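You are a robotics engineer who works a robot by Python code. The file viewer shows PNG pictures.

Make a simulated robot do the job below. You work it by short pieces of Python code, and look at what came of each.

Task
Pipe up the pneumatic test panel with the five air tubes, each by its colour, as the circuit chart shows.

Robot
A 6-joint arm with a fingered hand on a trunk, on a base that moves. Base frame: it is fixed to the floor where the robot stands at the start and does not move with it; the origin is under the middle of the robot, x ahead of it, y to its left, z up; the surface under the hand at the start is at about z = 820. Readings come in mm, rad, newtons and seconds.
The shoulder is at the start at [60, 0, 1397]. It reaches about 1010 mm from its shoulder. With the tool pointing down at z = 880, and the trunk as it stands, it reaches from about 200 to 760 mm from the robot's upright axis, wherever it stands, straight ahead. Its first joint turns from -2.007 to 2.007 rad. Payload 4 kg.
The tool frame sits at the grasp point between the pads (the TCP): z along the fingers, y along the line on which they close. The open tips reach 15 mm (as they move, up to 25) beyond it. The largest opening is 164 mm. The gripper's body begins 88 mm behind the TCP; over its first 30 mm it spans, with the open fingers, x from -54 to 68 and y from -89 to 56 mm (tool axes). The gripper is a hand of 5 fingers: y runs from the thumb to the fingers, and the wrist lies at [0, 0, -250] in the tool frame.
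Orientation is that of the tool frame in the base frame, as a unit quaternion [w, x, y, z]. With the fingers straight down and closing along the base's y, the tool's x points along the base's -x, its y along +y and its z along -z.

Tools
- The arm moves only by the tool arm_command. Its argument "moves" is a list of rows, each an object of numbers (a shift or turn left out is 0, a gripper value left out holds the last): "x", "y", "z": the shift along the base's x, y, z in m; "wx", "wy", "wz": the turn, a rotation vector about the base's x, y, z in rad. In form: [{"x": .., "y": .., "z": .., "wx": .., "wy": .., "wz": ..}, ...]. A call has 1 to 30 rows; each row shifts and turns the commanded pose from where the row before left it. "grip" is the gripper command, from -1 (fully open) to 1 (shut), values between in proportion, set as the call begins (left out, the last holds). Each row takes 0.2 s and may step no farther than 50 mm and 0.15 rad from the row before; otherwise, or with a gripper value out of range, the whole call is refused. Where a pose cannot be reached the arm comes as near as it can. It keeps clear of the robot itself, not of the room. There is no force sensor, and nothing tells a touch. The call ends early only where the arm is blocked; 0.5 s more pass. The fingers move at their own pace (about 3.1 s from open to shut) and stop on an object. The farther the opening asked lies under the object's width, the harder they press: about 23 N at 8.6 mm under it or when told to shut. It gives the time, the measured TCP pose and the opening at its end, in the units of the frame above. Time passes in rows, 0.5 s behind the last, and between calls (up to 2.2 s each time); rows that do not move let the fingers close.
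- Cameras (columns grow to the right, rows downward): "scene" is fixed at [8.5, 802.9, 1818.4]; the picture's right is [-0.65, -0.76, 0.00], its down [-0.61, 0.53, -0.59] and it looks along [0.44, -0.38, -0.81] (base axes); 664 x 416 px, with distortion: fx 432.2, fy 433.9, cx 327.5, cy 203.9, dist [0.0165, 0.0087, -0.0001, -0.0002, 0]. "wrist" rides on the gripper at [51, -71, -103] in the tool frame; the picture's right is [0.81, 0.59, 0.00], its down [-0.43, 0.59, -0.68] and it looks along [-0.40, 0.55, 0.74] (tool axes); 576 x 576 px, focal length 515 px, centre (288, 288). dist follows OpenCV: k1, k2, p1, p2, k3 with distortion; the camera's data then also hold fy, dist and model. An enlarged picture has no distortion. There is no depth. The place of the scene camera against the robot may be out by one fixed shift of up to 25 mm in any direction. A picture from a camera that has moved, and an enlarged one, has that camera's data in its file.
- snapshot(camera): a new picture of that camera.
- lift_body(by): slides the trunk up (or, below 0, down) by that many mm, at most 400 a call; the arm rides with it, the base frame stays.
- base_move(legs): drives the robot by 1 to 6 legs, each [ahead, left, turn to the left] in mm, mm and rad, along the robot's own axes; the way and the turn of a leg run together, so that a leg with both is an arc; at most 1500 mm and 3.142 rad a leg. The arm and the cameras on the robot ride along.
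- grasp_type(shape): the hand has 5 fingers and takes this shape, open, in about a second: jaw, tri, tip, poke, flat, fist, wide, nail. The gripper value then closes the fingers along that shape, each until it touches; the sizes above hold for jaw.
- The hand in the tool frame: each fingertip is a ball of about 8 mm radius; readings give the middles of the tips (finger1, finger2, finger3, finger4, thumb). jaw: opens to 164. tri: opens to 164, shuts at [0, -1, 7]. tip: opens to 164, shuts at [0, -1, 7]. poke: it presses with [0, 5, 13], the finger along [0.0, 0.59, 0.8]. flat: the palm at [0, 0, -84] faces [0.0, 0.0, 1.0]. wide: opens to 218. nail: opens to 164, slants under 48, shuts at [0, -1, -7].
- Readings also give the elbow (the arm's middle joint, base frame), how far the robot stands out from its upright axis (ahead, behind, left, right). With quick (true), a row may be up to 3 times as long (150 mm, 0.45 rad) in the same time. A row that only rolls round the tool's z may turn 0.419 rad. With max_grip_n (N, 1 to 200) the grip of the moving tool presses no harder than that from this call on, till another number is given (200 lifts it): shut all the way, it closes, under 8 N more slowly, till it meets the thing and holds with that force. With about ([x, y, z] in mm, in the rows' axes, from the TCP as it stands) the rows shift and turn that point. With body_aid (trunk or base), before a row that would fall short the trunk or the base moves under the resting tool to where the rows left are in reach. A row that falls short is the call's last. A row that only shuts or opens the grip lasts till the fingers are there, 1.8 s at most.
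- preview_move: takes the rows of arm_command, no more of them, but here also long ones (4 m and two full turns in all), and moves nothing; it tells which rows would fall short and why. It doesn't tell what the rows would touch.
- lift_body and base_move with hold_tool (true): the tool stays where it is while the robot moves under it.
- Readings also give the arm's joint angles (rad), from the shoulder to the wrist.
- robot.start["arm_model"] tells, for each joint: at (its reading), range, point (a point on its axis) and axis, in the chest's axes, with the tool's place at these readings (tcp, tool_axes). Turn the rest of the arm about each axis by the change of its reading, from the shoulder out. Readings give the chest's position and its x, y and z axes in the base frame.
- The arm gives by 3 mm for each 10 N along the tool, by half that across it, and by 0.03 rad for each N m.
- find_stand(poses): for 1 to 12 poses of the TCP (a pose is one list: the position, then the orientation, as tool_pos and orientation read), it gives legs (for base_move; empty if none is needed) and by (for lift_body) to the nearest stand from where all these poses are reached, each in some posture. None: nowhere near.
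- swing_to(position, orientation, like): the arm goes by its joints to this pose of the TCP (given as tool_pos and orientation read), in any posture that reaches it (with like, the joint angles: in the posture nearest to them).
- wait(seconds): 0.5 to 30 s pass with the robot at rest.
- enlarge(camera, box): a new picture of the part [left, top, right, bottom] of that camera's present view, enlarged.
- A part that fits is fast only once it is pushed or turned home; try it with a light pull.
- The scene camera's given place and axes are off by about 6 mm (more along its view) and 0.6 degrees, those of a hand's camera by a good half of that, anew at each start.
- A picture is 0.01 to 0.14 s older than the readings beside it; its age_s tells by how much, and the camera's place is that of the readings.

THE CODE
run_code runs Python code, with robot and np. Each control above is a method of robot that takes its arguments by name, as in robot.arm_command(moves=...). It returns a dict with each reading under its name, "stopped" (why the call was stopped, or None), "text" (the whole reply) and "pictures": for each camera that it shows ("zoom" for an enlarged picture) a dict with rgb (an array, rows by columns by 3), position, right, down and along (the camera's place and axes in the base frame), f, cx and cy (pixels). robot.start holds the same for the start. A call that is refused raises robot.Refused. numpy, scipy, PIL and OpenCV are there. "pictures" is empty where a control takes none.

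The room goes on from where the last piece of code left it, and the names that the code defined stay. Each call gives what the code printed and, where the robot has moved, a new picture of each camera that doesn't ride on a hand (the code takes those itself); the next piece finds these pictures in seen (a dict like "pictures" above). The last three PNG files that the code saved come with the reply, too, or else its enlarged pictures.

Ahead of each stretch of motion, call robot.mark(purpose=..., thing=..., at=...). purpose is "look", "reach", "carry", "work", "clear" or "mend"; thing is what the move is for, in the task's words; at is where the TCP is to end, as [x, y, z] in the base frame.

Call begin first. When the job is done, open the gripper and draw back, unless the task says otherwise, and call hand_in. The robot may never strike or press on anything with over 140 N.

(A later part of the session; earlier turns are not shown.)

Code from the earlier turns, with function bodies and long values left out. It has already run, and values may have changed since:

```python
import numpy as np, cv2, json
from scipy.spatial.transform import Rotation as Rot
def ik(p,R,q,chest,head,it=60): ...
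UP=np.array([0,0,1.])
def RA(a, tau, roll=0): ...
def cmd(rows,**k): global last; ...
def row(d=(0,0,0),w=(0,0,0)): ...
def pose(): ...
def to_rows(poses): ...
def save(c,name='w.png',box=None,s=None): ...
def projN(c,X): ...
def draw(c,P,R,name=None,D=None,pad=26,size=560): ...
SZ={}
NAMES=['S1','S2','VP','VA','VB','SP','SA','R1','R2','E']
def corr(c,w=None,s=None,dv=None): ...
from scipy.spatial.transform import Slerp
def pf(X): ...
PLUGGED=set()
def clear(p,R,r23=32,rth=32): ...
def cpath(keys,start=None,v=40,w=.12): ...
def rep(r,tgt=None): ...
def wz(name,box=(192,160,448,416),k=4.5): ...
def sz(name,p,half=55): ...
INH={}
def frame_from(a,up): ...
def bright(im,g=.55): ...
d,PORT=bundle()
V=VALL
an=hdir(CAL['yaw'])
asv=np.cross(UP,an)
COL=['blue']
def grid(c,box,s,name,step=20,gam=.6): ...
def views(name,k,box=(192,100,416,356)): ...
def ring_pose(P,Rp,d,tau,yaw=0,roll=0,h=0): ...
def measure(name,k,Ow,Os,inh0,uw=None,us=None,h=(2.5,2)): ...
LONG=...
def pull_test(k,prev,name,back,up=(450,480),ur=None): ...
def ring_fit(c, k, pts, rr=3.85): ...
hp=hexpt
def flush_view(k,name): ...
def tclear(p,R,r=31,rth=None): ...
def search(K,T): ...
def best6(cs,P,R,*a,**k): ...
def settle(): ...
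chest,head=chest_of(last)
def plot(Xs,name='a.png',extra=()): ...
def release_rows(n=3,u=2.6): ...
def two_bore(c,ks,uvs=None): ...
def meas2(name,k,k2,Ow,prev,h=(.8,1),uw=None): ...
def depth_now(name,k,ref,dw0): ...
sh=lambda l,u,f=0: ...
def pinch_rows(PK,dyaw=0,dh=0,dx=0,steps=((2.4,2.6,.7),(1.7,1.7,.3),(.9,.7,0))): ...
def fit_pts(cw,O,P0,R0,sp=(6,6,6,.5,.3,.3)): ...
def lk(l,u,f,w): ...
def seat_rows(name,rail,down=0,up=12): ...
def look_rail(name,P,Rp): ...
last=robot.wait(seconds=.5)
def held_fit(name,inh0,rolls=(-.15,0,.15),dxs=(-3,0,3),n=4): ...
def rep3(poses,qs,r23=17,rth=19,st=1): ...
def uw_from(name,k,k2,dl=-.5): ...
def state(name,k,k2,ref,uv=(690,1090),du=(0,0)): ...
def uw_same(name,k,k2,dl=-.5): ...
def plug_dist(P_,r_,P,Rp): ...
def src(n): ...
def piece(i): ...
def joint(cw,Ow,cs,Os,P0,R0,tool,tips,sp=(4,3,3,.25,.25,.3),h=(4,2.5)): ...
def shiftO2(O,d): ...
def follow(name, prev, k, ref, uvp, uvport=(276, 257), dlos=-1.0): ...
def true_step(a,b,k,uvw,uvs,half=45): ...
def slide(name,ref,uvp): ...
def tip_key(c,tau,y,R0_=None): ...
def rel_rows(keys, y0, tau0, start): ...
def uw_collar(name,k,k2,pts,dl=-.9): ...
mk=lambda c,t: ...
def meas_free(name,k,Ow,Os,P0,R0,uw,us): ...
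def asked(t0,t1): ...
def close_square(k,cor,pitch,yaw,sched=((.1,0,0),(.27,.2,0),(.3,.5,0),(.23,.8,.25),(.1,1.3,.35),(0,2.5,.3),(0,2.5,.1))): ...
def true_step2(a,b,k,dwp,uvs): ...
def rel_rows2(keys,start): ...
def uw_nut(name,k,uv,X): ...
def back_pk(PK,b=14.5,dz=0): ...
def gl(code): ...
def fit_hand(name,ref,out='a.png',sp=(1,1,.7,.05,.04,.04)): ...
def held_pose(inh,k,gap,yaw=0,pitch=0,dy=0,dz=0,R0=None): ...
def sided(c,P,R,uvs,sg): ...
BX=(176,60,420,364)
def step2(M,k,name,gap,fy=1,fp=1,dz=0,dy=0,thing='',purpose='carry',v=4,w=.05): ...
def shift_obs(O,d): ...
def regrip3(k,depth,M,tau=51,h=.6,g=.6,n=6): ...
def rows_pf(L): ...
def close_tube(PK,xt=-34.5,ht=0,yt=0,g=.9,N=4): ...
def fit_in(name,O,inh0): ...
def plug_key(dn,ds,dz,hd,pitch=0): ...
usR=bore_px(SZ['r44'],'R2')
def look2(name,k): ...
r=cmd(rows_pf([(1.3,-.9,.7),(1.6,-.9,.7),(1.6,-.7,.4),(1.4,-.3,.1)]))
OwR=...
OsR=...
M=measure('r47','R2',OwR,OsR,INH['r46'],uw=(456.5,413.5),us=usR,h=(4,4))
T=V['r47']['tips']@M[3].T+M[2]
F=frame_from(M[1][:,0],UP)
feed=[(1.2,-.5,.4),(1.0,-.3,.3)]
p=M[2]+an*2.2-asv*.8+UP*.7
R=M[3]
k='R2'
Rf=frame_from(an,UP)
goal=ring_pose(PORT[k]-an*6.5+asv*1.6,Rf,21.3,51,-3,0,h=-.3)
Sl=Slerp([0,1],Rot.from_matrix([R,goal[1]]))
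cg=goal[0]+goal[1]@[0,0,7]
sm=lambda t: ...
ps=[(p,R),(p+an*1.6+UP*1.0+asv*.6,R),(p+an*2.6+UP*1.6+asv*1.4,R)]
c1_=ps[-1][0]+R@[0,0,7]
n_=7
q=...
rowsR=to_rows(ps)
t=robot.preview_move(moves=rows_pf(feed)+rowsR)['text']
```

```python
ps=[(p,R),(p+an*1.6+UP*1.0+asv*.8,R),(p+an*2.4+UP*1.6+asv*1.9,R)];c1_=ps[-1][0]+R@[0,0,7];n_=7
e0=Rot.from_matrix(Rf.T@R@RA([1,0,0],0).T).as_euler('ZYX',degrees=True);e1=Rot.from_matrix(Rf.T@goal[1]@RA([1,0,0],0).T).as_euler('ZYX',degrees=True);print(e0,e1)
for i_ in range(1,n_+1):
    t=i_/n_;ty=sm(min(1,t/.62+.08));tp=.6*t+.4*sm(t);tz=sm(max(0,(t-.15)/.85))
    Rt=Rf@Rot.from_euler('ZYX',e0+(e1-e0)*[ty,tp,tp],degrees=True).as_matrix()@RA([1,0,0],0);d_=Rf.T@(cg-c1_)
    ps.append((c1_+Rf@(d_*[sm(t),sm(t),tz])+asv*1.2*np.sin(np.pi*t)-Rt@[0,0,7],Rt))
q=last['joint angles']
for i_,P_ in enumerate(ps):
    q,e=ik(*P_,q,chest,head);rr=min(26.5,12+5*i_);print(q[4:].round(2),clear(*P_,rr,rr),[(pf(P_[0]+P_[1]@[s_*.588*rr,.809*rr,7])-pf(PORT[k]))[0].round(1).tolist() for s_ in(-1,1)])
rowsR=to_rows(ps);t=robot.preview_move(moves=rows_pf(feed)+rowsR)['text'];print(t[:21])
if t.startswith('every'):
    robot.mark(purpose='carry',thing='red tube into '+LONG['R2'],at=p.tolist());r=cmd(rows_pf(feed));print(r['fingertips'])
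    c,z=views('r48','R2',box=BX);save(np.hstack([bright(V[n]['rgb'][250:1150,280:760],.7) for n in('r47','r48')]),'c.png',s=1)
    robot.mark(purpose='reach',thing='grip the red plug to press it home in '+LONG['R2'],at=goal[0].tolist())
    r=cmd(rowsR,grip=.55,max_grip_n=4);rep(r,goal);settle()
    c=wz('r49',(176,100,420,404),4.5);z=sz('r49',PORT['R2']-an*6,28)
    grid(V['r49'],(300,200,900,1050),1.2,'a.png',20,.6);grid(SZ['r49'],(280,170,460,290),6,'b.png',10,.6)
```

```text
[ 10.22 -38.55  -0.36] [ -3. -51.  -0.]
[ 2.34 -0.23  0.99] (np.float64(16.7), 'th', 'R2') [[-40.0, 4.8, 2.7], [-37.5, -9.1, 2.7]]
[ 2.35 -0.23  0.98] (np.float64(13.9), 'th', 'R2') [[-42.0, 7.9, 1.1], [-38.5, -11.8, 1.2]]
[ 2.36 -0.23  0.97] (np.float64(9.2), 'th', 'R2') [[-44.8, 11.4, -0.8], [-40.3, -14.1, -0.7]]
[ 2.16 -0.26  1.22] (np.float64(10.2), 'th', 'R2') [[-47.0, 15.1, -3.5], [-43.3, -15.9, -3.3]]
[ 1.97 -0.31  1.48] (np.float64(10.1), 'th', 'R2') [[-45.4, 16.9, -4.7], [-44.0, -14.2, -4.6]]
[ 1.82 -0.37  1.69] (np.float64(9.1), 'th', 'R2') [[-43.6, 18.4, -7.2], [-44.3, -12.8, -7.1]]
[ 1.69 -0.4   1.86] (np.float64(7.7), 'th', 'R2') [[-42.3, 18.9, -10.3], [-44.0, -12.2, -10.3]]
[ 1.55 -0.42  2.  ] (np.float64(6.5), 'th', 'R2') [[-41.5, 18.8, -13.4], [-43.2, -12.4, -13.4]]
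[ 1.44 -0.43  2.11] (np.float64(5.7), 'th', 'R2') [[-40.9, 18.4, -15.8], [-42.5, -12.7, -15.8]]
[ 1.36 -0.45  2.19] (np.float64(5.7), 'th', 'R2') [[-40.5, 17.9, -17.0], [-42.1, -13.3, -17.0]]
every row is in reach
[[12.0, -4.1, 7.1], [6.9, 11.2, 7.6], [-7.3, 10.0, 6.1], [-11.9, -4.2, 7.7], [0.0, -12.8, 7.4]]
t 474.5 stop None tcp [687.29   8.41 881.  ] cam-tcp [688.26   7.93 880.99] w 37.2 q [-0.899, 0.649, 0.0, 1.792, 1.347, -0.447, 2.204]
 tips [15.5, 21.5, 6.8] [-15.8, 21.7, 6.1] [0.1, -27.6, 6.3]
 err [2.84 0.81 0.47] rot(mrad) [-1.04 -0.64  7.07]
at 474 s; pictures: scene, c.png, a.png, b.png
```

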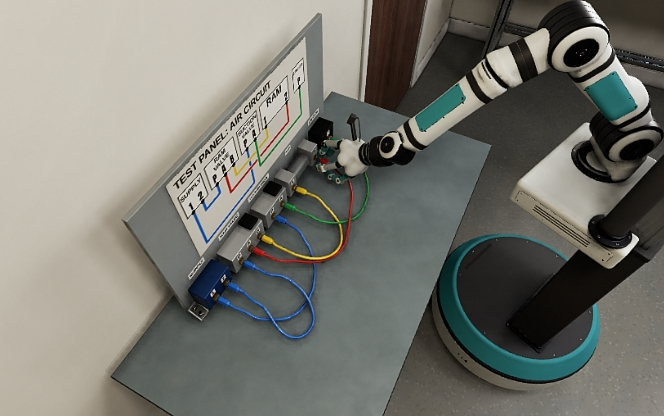

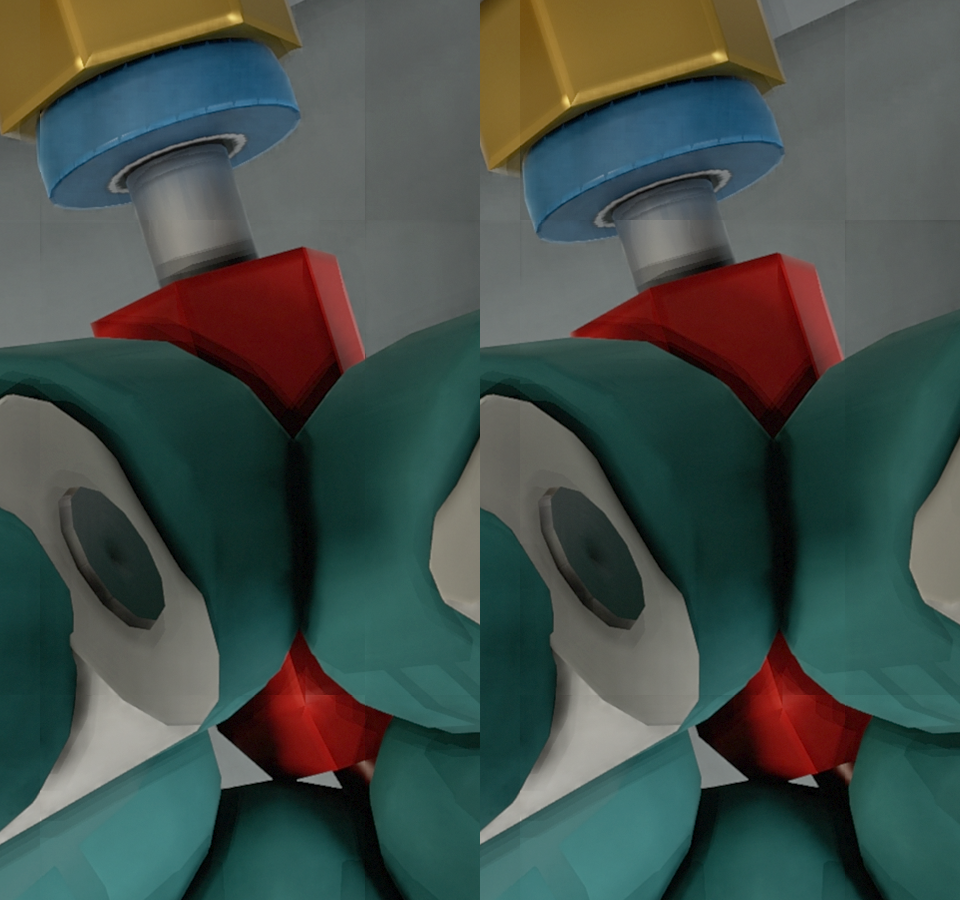

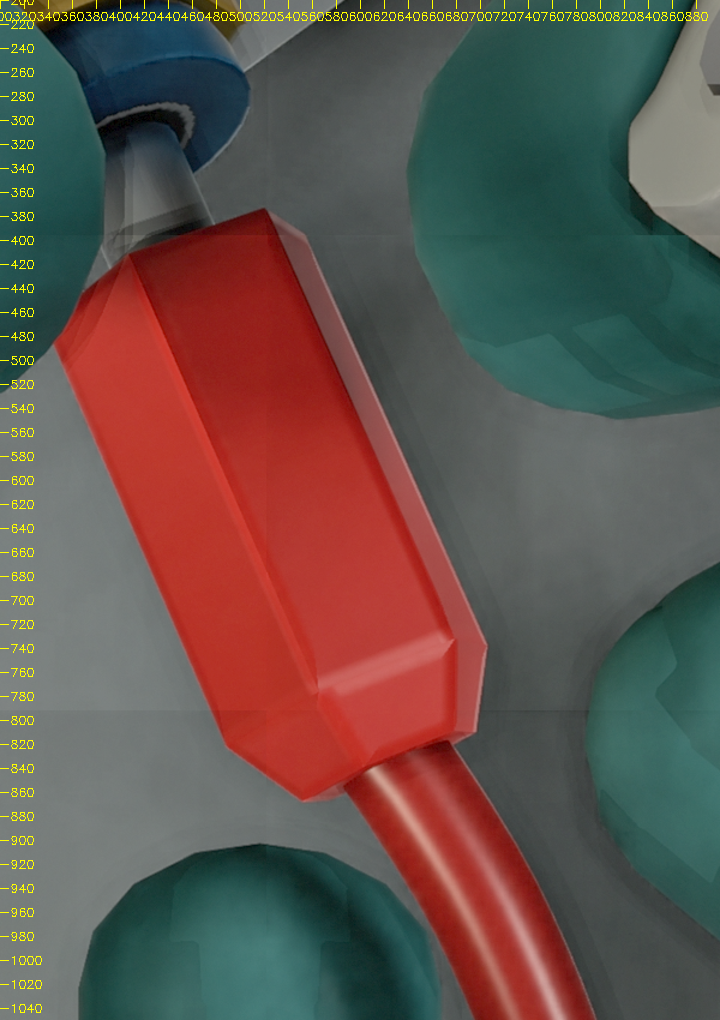

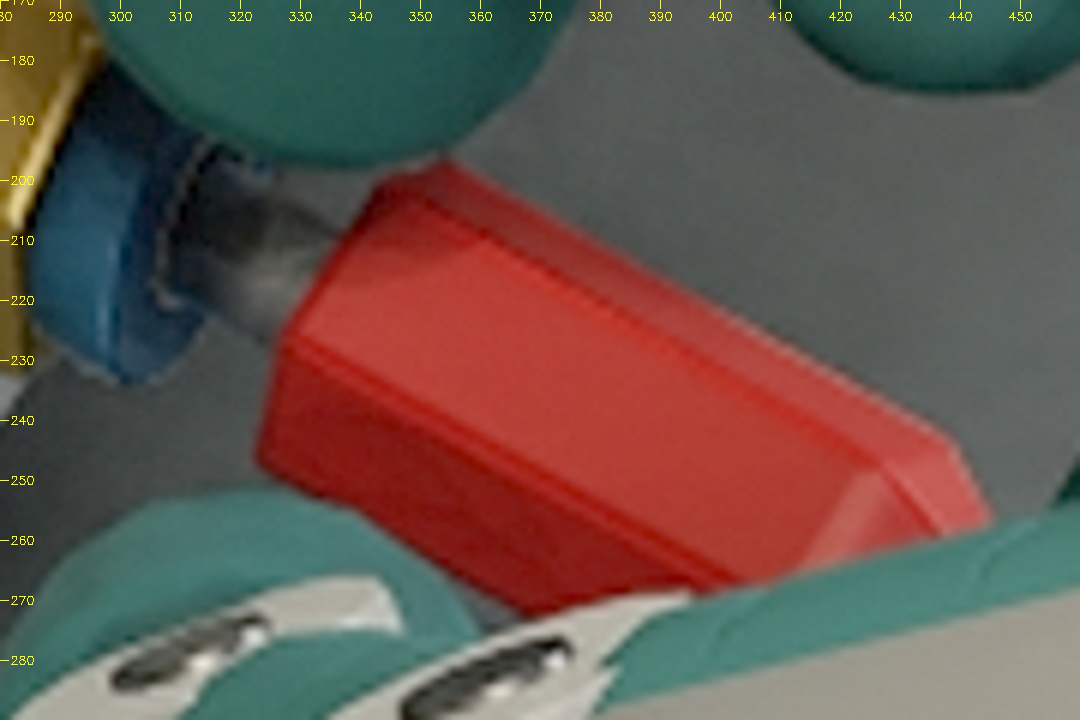

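```python
uw=ring_fit(V['r49'],'R2',[(385,300),(410,290),(440,286),(458,295),(458,315)]);print(uw)
Ow4=[('p',hp(0,120),(407,412),2),('p',hp(0,180),(521,375),2),('p',hp(0,240),(555,396),2),('p',hp(-24,240),(705,737),3),('p',hp(-28,240,5),(696,810),3),('p',hp(-24,60),(488,820),3),('p',hp(-28,60,5),(552,867),3),('p',hp(-24,120),(564,777),4),('p',hp(-24,180),(677,732),4)]
Os4=[('p',hp(0,0),(322.3,247),.8),('p',hp(0,60),(326.5,225),.8),('p',hp(0,120),(343,200.5),1),('p',hp(-24,180),(438,242.5),.8),('p',hp(-24,120),(426,247.5),1),('l',(hp(0,180),hp(-24,180)),[(356,197)],.7),('l',(hp(0,0),hp(-24,0)),[(367,273)],.7)]
M=meas_free('r49','R2',Ow4,Os4,PORT['R2']-an*6.5,frame_from(an,UP)@Rot.from_euler('ZYX',[-4,-7,-24],degrees=True).as_matrix(),uw,usR)
print('ring centre',pf(M[2]+M[3]@[0,0,7])-pf(PORT['R2']),'plug -20.5',pf(M[0]-M[1][:,0]*20.5)-pf(PORT['R2']),'hand',Rot.from_matrix(frame_from(an,UP).T@M[3]@RA([1,0,0],0).T).as_euler('ZYX',degrees=True))
```

```text
ring res [1.  0.3 0.1 0.4 1.4]
[403.78 323.98]
bore px [403.8 324. ] offset [-1.1  0.9 -0.2]
res [-0.1 -0.8 -0.4 -1.4 -0.1 -0.6  0.1  0.3 -0.2  0.1 -0.2  0.7 -0.7  0.3  0.  -0.1  0.2  0.1 -0.2  0.7  0.3  1.2  0.3 -0.3  0.9  1.   1.4 -0.1  0.2  0.1 -0.2
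  0.3 -0.2  0.1  0.  -0.  -0.7  0.4 -0.4] sd [0.07 0.08 0.1  0.01 0.01 0.01 0.46] dlos -1.71
tip rel port (in,left,up) [ 6.1 -0.2  0.3] yaw(left+),pitch(down+),roll [ -4.7  -6.4 -22.1]
ring centre [[-26.8    2.87   1.36]] plug -20.5 [[-27.55   2.55  -3.47]] hand [ -2.52 -51.04  -0.09]
at 474 s; pictures: a.png
```

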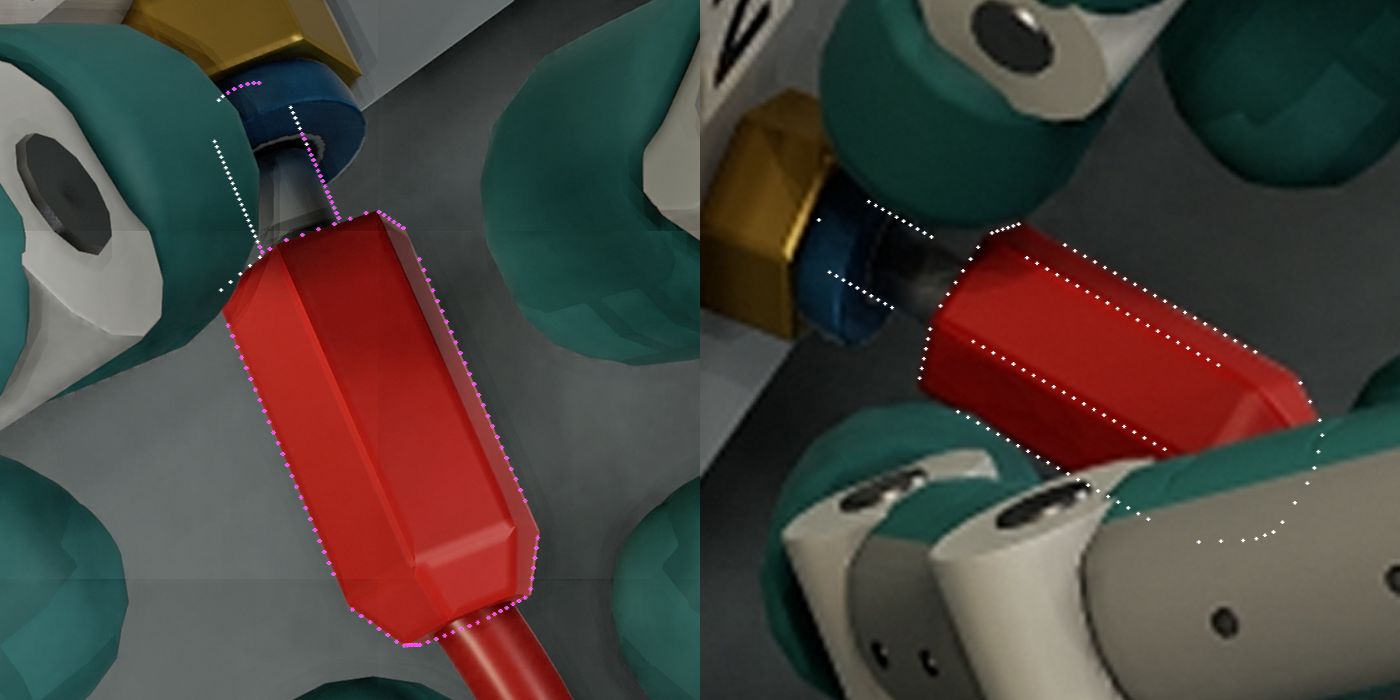

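```python
p,R=M[2],M[3];piv=PORT['R2'];ps=[(p,R)];acc=np.zeros(4)
for s_ in[(-.4,-.3,-.7,0),(-.2,-.3,-.3,0),(.2,-.5,.5,.2),(.7,-.4,.6,.35),(1.3,-.2,.5,.3),(2.5,0,0,.15),(2.5,0,0,0)]:
    acc+=s_;D_=Rot.from_rotvec(UP*np.radians(2.6)*acc[3]).as_matrix();ps.append((piv+D_@(p-piv)+an*acc[0]+asv*acc[1]+UP*acc[2],D_@R))
print('planned ring centre',pf(ps[-1][0]+ps[-1][1]@[0,0,7])-pf(piv));t=robot.preview_move(moves=to_rows(ps))['text'];print(t[:21])
if t.startswith('every'):
    p0_=pose()[0];robot.mark(purpose='work',thing='press the red tube home in '+LONG['R2'],at=ps[-1][0].tolist())
    r=cmd(to_rows(ps),grip=1,max_grip_n=18);settle();print(r['fingertips'],'moved',(pf(pose()[0])-pf(p0_)).round(1));flush_view('R2','r50')
    grid(V['r50'],(280,400,800,1150),1.35,'b.png',20,.6);grid(SZ['r50'],(270,160,400,270),8,'c.png',10,.6)
```

```text
planned ring centre [[-20.3   -0.05   1.96]]
every row is in reach
[[10.8, -3.1, 6.0], [8.7, 13.5, 5.8], [-9.8, 10.4, 6.6], [-9.2, -2.8, 5.8], [-0.2, -9.3, 4.3]] moved [[ 0.3 -2.3  0.5]]
at 477 s; pictures: scene, a.png, b.png, c.png
```

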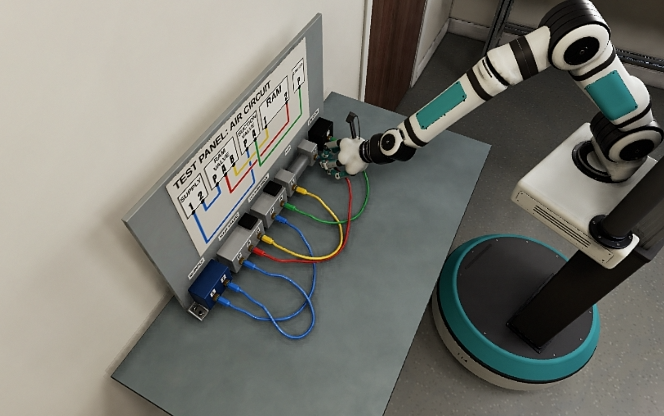

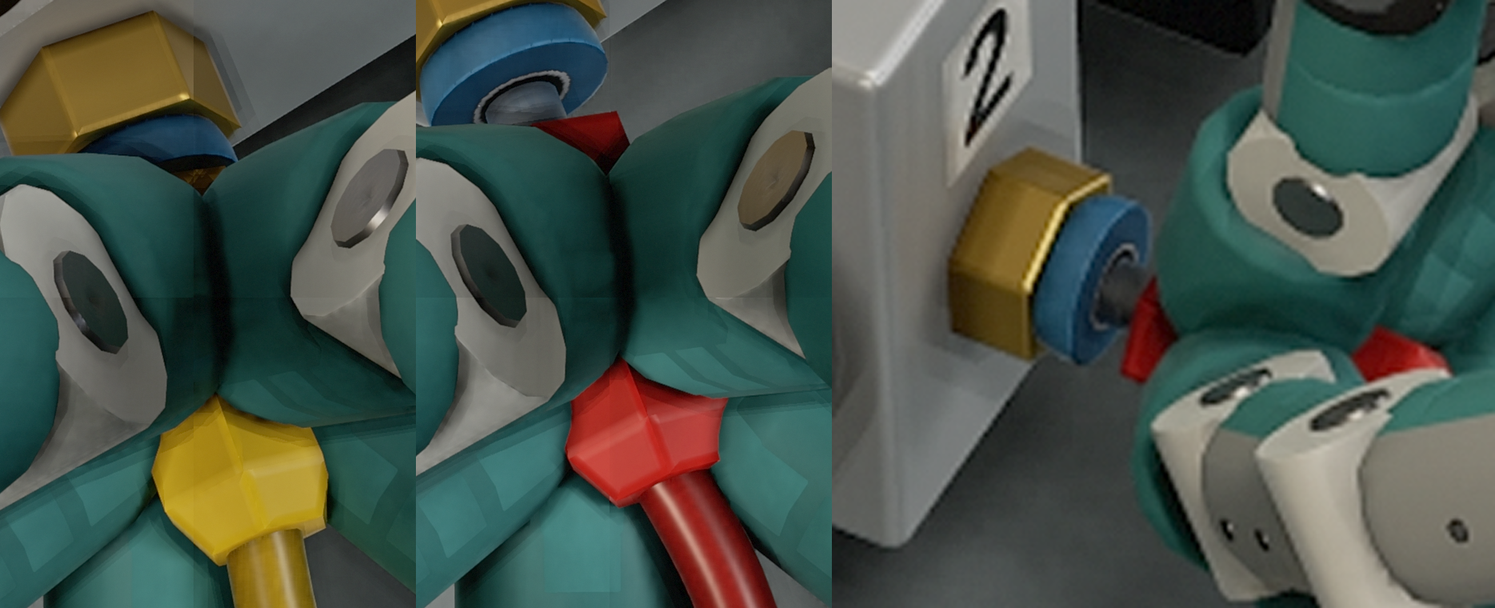

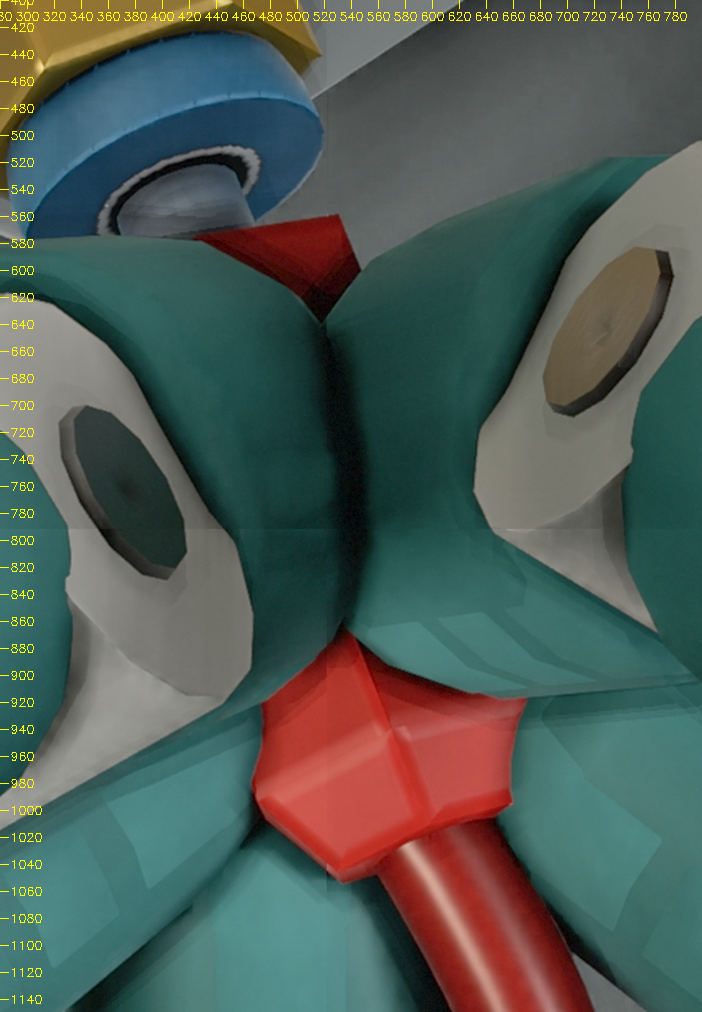

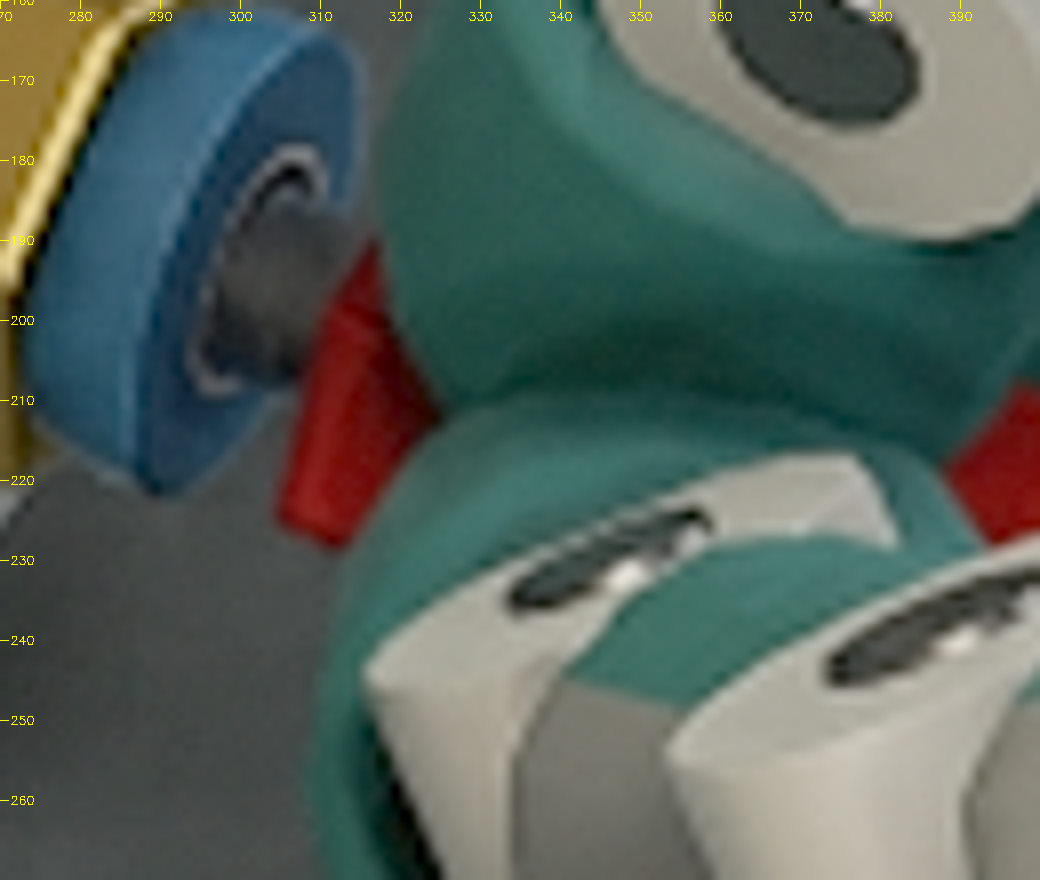

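```python
uw=ring_fit(V['r50'],'R2',[(353,567),(365,540),(400,520),(445,510),(468,516),(468,535)]);print(uw)
Ow4=[('p',hp(0,180),(531,559),2),('l',(hp(0,120),hp(0,180)),[(425,577)],2),('l',(hp(0,180),hp(-24,180)),[(546,599)],2),('p',hp(-24,60),(468,987),4),('p',hp(-24,120),(572,941),4),('p',hp(-28,120,5),(598,1012),4),('p',hp(-28,180,5),(659,995),3),('p',hp(-28,60,5),(533,1053),3),('l',(hp(0,120),hp(-24,120)),[(543,875)],3)]
Os4=[('p',hp(0,0),(304.3,225),.8),('p',hp(0,60),(310,200),.8),('l',(hp(0,60),hp(0,120)),[(316.5,190)],.7),('s',1,[(312,187)],.7),('s',-1,[(303,209)],.7),('l',(hp(0,0),hp(-24,0)),[(312.5,228.8)],.7)]
us_=usR+projN(corr(SZ['r50']),PORT['R2'][None])[0]-projN(corr(SZ['r49']),PORT['R2'][None])[0];print(us_)
M=meas_free('r50','R2',Ow4,Os4,PORT['R2']-an*5.5,frame_from(an,UP)@Rot.from_euler('x',-8,degrees=True).as_matrix(),uw,us_)
print('ring centre',pf(M[2]+M[3]@[0,0,7])-pf(PORT['R2']),'plug -20.5',pf(M[0]-M[1][:,0]*20.5)-pf(PORT['R2']),'hand',Rot.from_matrix(frame_from(an,UP).T@M[3]@RA([1,0,0],0).T).as_euler('ZYX',degrees=True))
```

```text
ring res [1.9 2.1 0.3 0.9 1.5 1.8]
[412.04 544.44]
[301.75 194.22]
bore px [412.  544.4] offset [0.5 0.7 0.6]
res [-0.2  0.3  0.7  0.2  0.4  2.  -0.7  0.3 -0.6  0.4  2.  -0.1 -1.4 -2.  -0.  -0.3  0.9  0.9 -1.4 -0.5 -1.   0.6 -1.1  0.1  0.1 -0.   0.1 -0.1 -0.1 -0.1  0.4
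  0.1] sd [0.11 0.09 0.12 0.02 0.01 0.01 0.58] dlos -1.03
tip rel port (in,left,up) [ 8.3 -0.1  0.3] yaw(left+),pitch(down+),roll [-2.2 -1.9 -5.9]
ring centre [[-24.56   0.84   2.1 ]] plug -20.5 [[-25.63   1.25  -0.86]] hand [  0.16 -50.81  -0.16]
at 477 s; pictures: a.png
```

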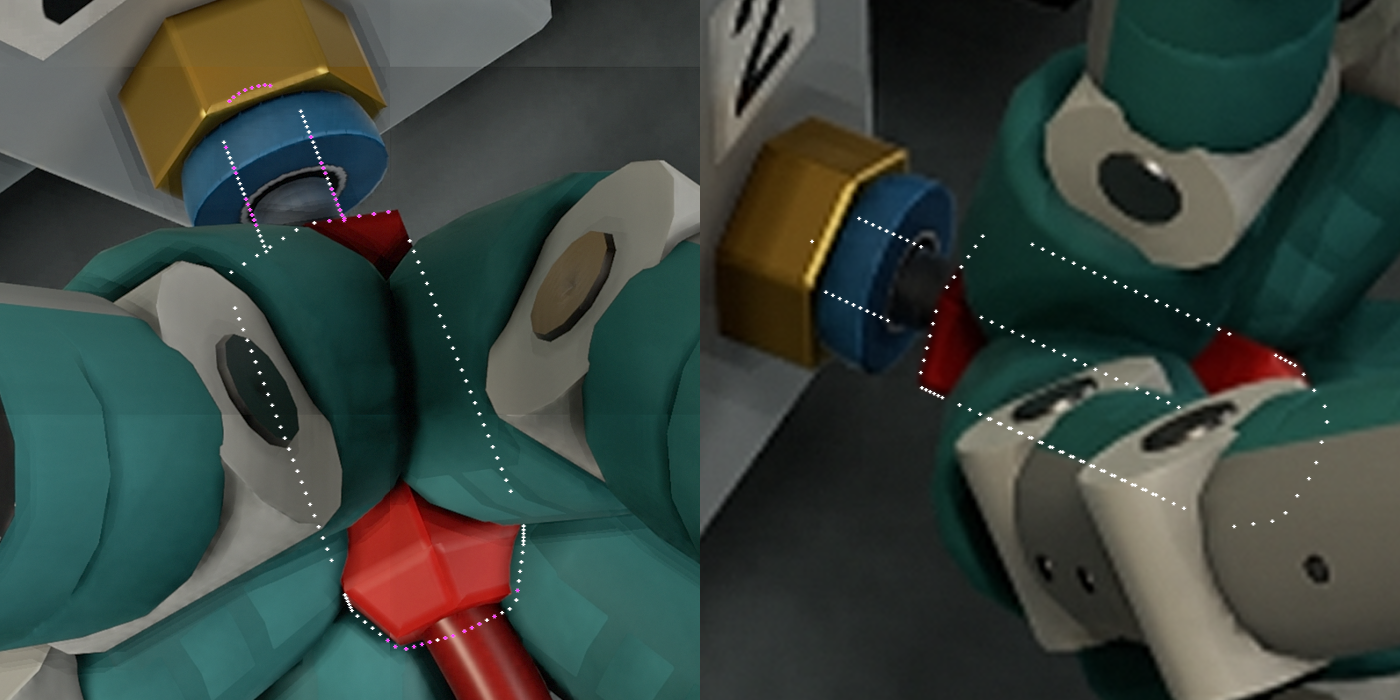

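```python
p,R=pose();robot.mark(purpose='work',thing='press the red tube home in '+LONG['R2'],at=(p+an*5.5).tolist())
r=cmd(rows_pf([(1.6,-.6,.4),(2.1,-.4,.3),(2.2,-.1,0),(2.2,0,0),(2.0,0,0)]));settle()
print(r['fingertips'],'moved',(pf(pose()[0])-pf(p)).round(1),r['stopped']);flush_view('R2','r51')
```

```text
[[10.7, -2.3, 6.5], [8.7, 13.5, 5.8], [-10.2, 10.8, 6.9], [-9.2, -2.8, 5.8], [-0.2, -9.3, 4.3]] moved [[ 7.3 -1.5  0.3]] None
at 478 s; pictures: scene, a.png
```

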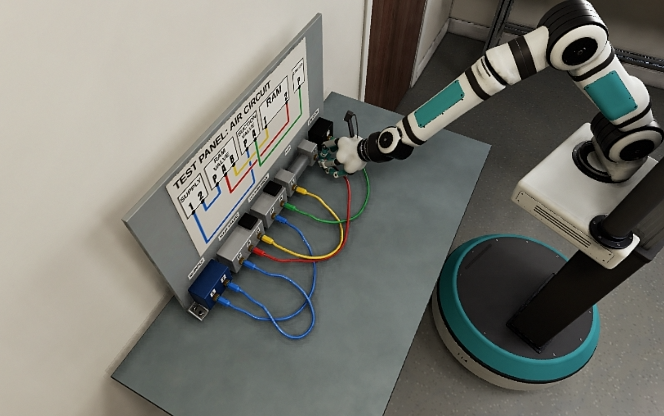

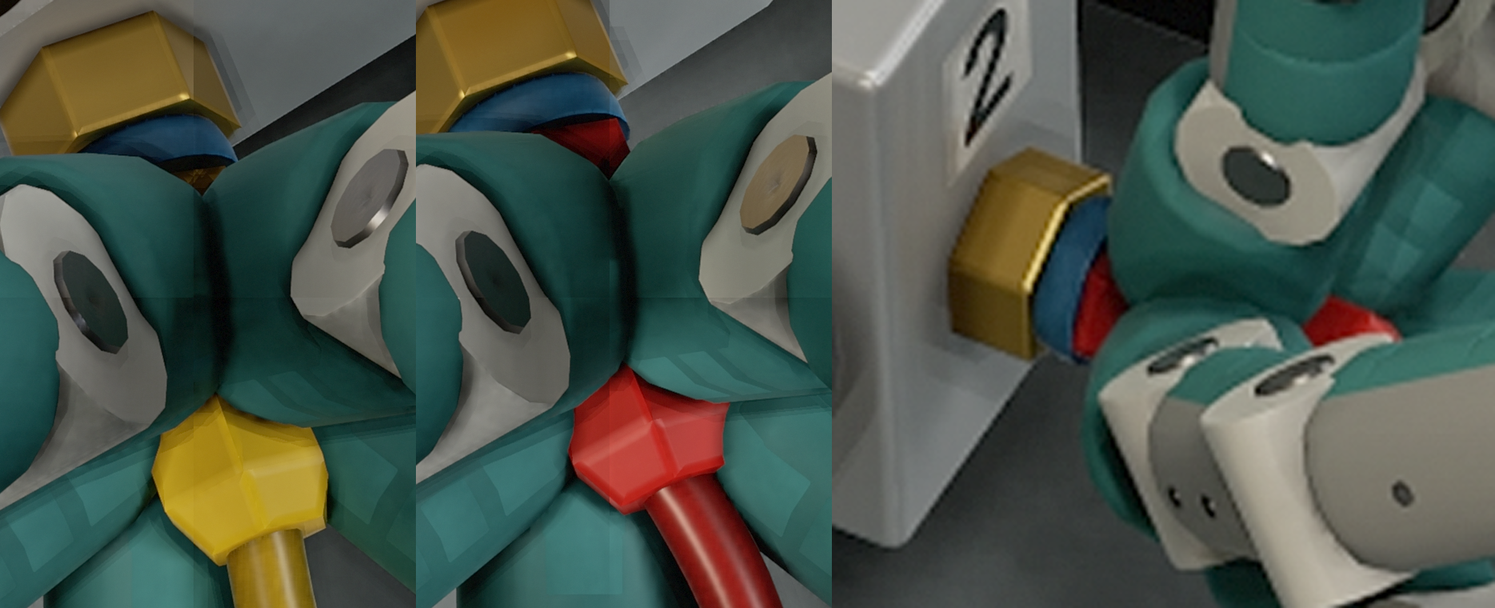

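```python
pull_test('R2','r51','r52',11.8,(400,450),(560,960))
z=sz('r52',PORT['R2']-an*10,28);save(np.hstack([cv2.resize(bright(SZ[n_]['rgb'][120:280,230:420],.7),(760,640),interpolation=cv2.INTER_CUBIC) for n_ in('r51','r52')]),'b.png',s=1)
```

```text
moved [-1.2  0.2  0.7] of -11.8
port px [-27   0] 0.99 plug px [ -8 -17] 0.98
at 479 s; pictures: scene, a.png, b.png
```

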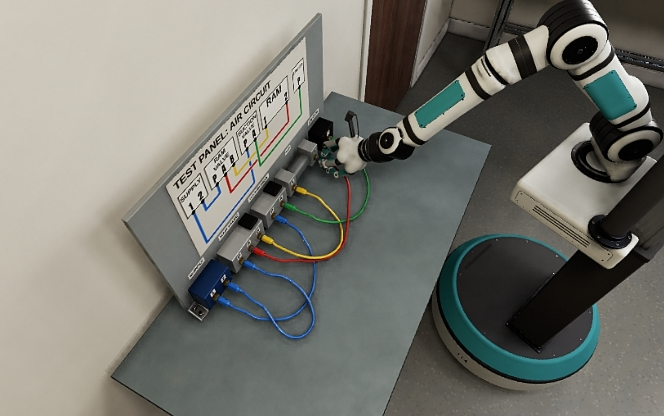

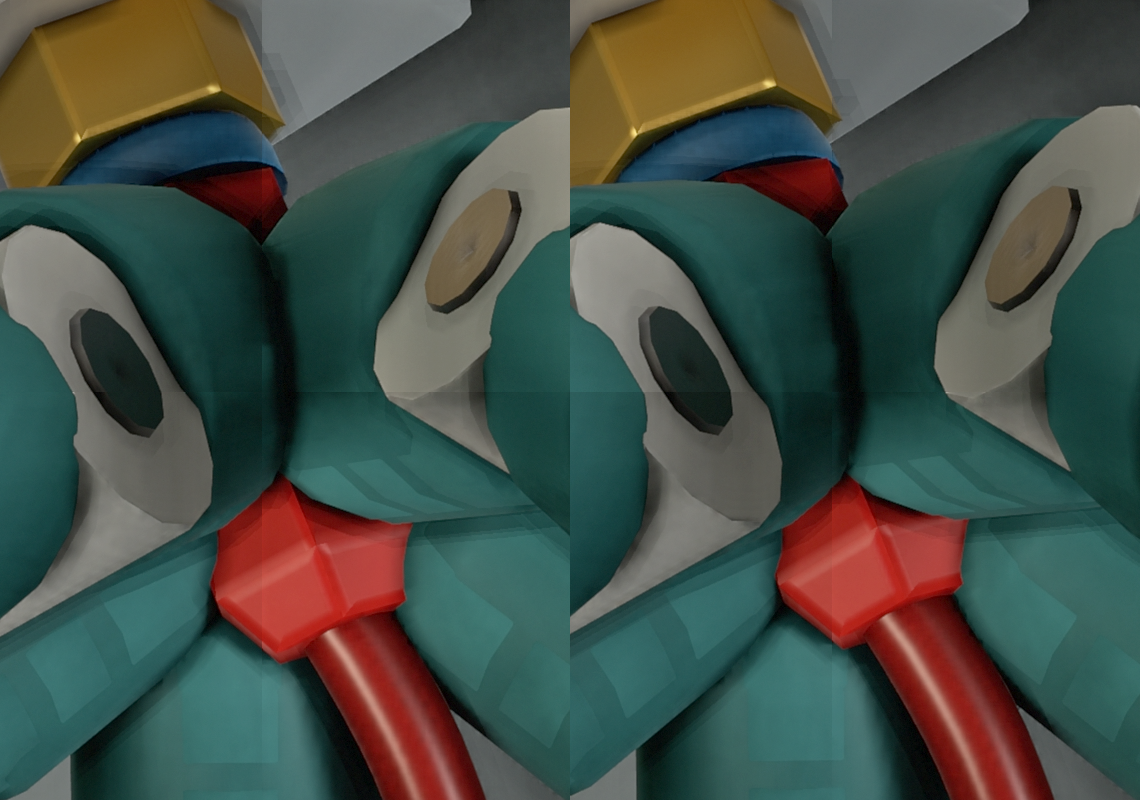

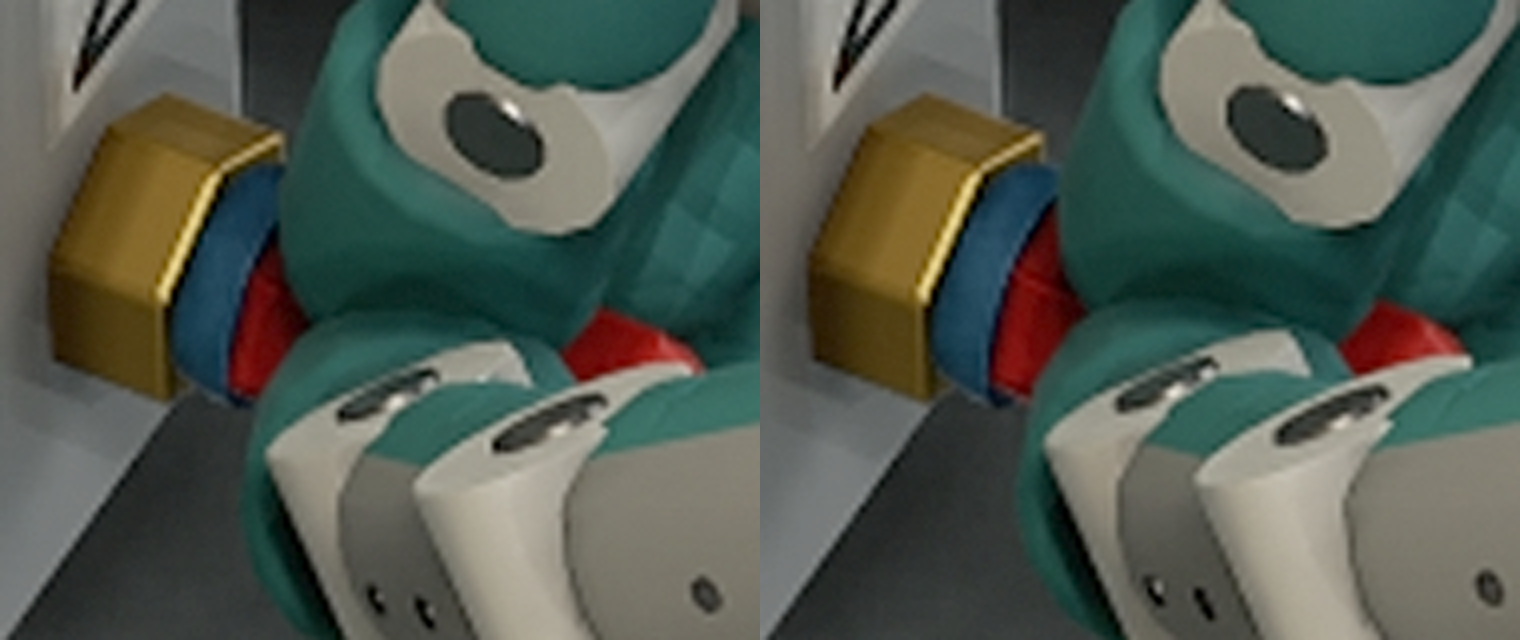

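```python
PLUGGED.add('R2')
def seat_tiles(ks,name):
    tiles=[]
    for k_ in ks:
        z_=sz('fin'+k_,PORT[k_]-an*3,20);u=projN(corr(z_),PORT[k_][None])[0];s_=z_['f']/((PORT[k_]-z_['position'])@z_['along']);h_=15*s_
        Mx=np.array([[400/(2*h_),0,-400/(2*h_)*(u[0]-h_)],[0,400/(2*h_),-400/(2*h_)*(u[1]-h_)]]);im=cv2.warpAffine(bright(z_['rgb'],.7),Mx,(400,400),flags=cv2.INTER_CUBIC);cv2.putText(im,k_,(8,26),0,.9,(255,255,255),2);tiles.append(im)
    while len(tiles)%4: tiles.append(np.zeros((400,400,3),np.uint8))
    save(np.vstack([np.hstack(tiles[i:i+4]) for i in range(0,len(tiles),4)]),name,s=1)
seat_tiles(['S1','S2','VP','VA','VB','SP','SA','R1'],'a.png');print(NAMES,LONG)
```

```text
['S1', 'S2', 'VP', 'VA', 'VB', 'SP', 'SA', 'R1', 'R2', 'E'] {'S1': 'Supply 1', 'S2': 'Supply 2', 'VP': 'Ram valve P', 'VA': 'Ram valve A', 'VB': 'Ram valve B', 'SP': 'Suction valve P', 'SA': 'Suction valve A', 'R1': 'Ram 1', 'R2': 'Ram 2', 'E': 'Ejector P'}
at 479 s; pictures: a.png
```

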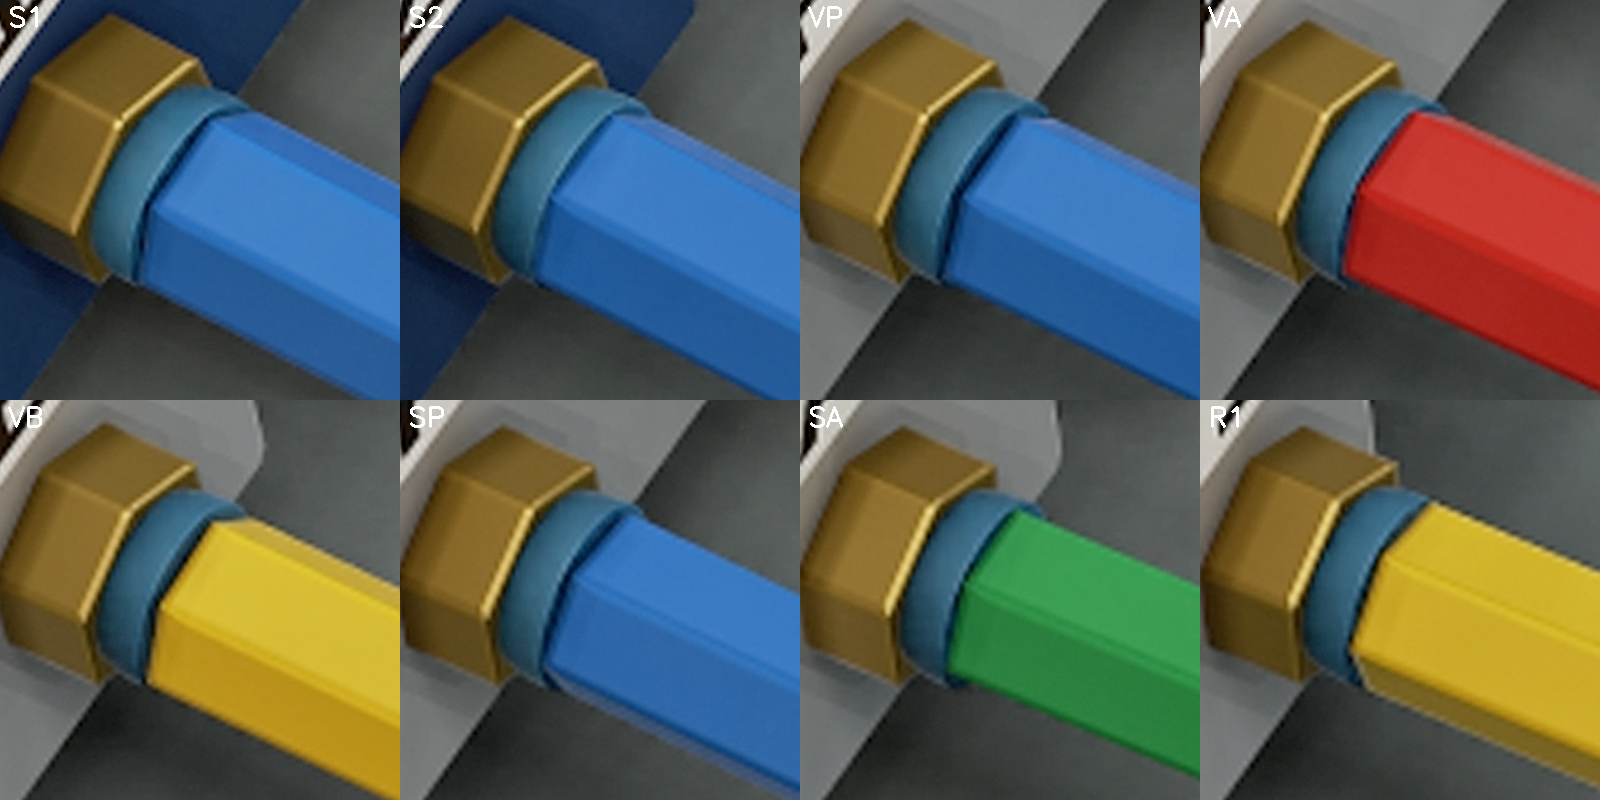

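```python
from scipy.ndimage import map_coordinates
from scipy.optimize import minimize
def seat_fit(k_,col):
    z_=sz('fin'+k_,PORT[k_]-an*10,28);c=corr(z_);G=cv2.GaussianBlur(z_['rgb'].astype(np.float32),(0,0),.8)
    gx=np.stack([cv2.Sobel(G[...,i],cv2.CV_32F,1,0) for i in range(3)],-1);gy=np.stack([cv2.Sobel(G[...,i],cv2.CV_32F,0,1) for i in range(3)],-1)
    def sc(segs,d):
        s=0
        for U in segs:
            U=U+d;t=np.gradient(U,axis=0);t/=np.linalg.norm(t,axis=1)[:,None]
            g=np.stack([map_coordinates(gx[...,i],[U[:,1],U[:,0]],order=1)*-t[:,1]+map_coordinates(gy[...,i],[U[:,1],U[:,0]],order=1)*t[:,0] for i in range(3)],-1);s+=np.sqrt(np.linalg.norm(g,axis=1)).sum()
        return s
    F=frame_from(an,UP);vw=F.T@(c['position']-PORT[k_]);a0=np.degrees(np.arctan2(vw[2],vw[1]))
    arc=lambda x,r,w:projN(c,np.array([PORT[k_]+F@hp(x,a0+a_,r) for a_ in np.linspace(-w,w,30)]))
    best=max((sc([arc(4.49,r_,65)],np.array([dx,dy])),r_,dx,dy) for r_ in(7.5,) for dx in np.arange(-5,5.1,.5) for dy in np.arange(-5,5.1,.5))
    # anchor: rear edge of the collar where it meets the nut; plug: far end chamfer and long edges
    d=np.array(best[2:]);COL[0]=col;c.pop('mk',None);out=None
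    for ro in(0,.26,.52,.78):
        o=best6([c],PORT[k_]-an*.3,F@Rot.from_euler('x',ro).as_matrix(),n=4,sp=(1,.7,.3,.05,.03,.03))
        if out is None or o[0]>out[0]: out=o
    u=projN(c,out[1][None])[0]-projN(c,PORT[k_][None])[0]-d;J=np.array([projN(c,(PORT[k_]+e)[None])[0]-projN(c,PORT[k_][None])[0] for e in(an,asv)]).T
    e=Rot.from_matrix(F.T@out[2]).as_euler('ZYX',degrees=True);print(k_,'score',round(out[0]),'anchor',d,'front rel. port (in,side)',np.linalg.solve(J,u).round(2),'yaw,pitch',e[:2].round(1))
    im=draw(c,out[1],out[2],size=400,pad=26);return im
ims=[seat_fit(k_,c_) for k_,c_ in(('S1','blue'),('S2','blue'),('VP','blue'),('VA','red'),('VB','yellow'),('SP','blue'),('SA','green'),('R1','yellow'))]
save(np.vstack([np.hstack(ims[:4]),np.hstack(ims[4:])]),'a.png',s=1)
```

```text
S1 score 68 anchor [-1.5 -2. ] front rel. port (in,side) [-0.26  0.05] yaw,pitch [ 0.9 -1.9]
S2 score 64 anchor [-2. -1.] front rel. port (in,side) [-0.    0.15] yaw,pitch [ 0. -1.]
VP score 68 anchor [-2. -1.] front rel. port (in,side) [-0.54 -0.04] yaw,pitch [ 0.7 -2.2]
VA score 64 anchor [-2.  -0.5] front rel. port (in,side) [-0.12 -0.14] yaw,pitch [1.1 0.4]
VB score 68 anchor [-2.  -0.5] front rel. port (in,side) [-0.58 -0.01] yaw,pitch [-0.  -1.7]
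SP score 70 anchor [-2.  0.] front rel. port (in,side) [-0.44  0.18] yaw,pitch [-0.6 -2.3]
SA score 58 anchor [-1.5 -0.5] front rel. port (in,side) [ 0.5  -0.09] yaw,pitch [ 3.3 -4.7]
R1 score 72 anchor [-0.5 -1.5] front rel. port (in,side) [-0.29  0.19] yaw,pitch [ 0.3 -0.2]
at 479 s; pictures: a.png
```

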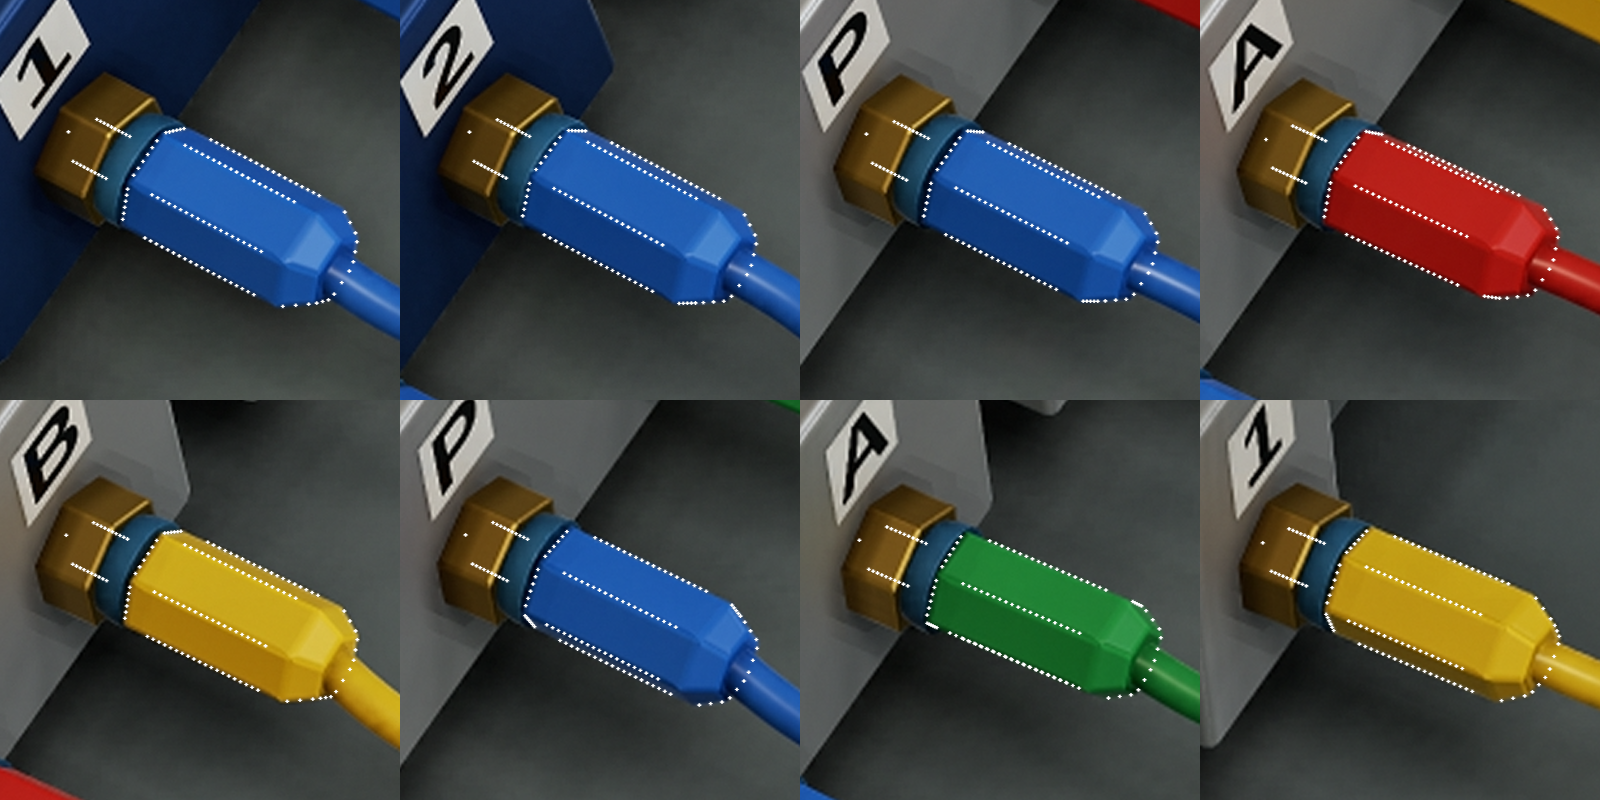

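```python
p,R=pose();p=p-an*2
k1=[(p-an*4+UP*5+asv*.5,R),(p-an*11+UP*22+asv*1,R),(p-an*38+UP*58,R),(p-an*100+UP*115,R),(p-an*135+UP*140,R)]
ps=cpath(k1,start=(p,R),v=24,w=.1)
print([(pf(a)[0].round(0).tolist(),clear(a,b,28,28)[0]) for a,b in ps],clear(*ps[-1],90,90),tclear(*ps[-1],90)[:3])
n1=next(i for i,(a,b) in enumerate(ps) if (a-p)@UP>65);print(n1,[clear(*P_,min(90,28+5.3*(i+1)),min(90,28+5.3*(i+1)))[0] for i,P_ in enumerate(ps[n1:])])
rows=[row(np.zeros(3))]*3+to_rows(ps[:n1+1]);rows2=to_rows(ps[n1:])
t=robot.preview_move(moves=rows+rows2)['text'];print(t[:150])
```

```text
[([-26.0, -482.0, 6.0], np.float64(4.2)), ([-31.0, -481.0, 12.0], np.float64(6.7)), ([-36.0, -481.0, 26.0], np.float64(9.9)), ([-48.0, -481.0, 45.0], np.float64(25.5)), ([-62.0, -482.0, 61.0], np.float64(45.3)), ([-76.0, -482.0, 77.0], np.float64(66.2)), ([-92.0, -482.0, 92.0], np.float64(87.6)), ([-108.0, -482.0, 106.0], np.float64(109.1)), ([-125.0, -482.0, 120.0], np.float64(130.6)), ([-142.0, -482.0, 133.0], np.float64(152.2)), ([-155.0, -482.0, 142.0], np.float64(167.2)), ([-161.0, -482.0, 146.0], np.float64(174.8))] (np.float64(148.4), 'th', 'box9') (np.float64(128.4), 'f3', 'g')
5 [np.float64(66.9), np.float64(88.7), np.float64(110.8), np.float64(133.0), np.float64(151.9), np.float64(161.1), np.float64(164.1)]
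every row is in reach
fingertips at the last pose, as now bent (base frame): [[525.0, 206.0, 1020.0], [516.0, 203.0, 1009.0], [510.0, 221.0, 1011.0],
at 479 s; pictures: scene
```

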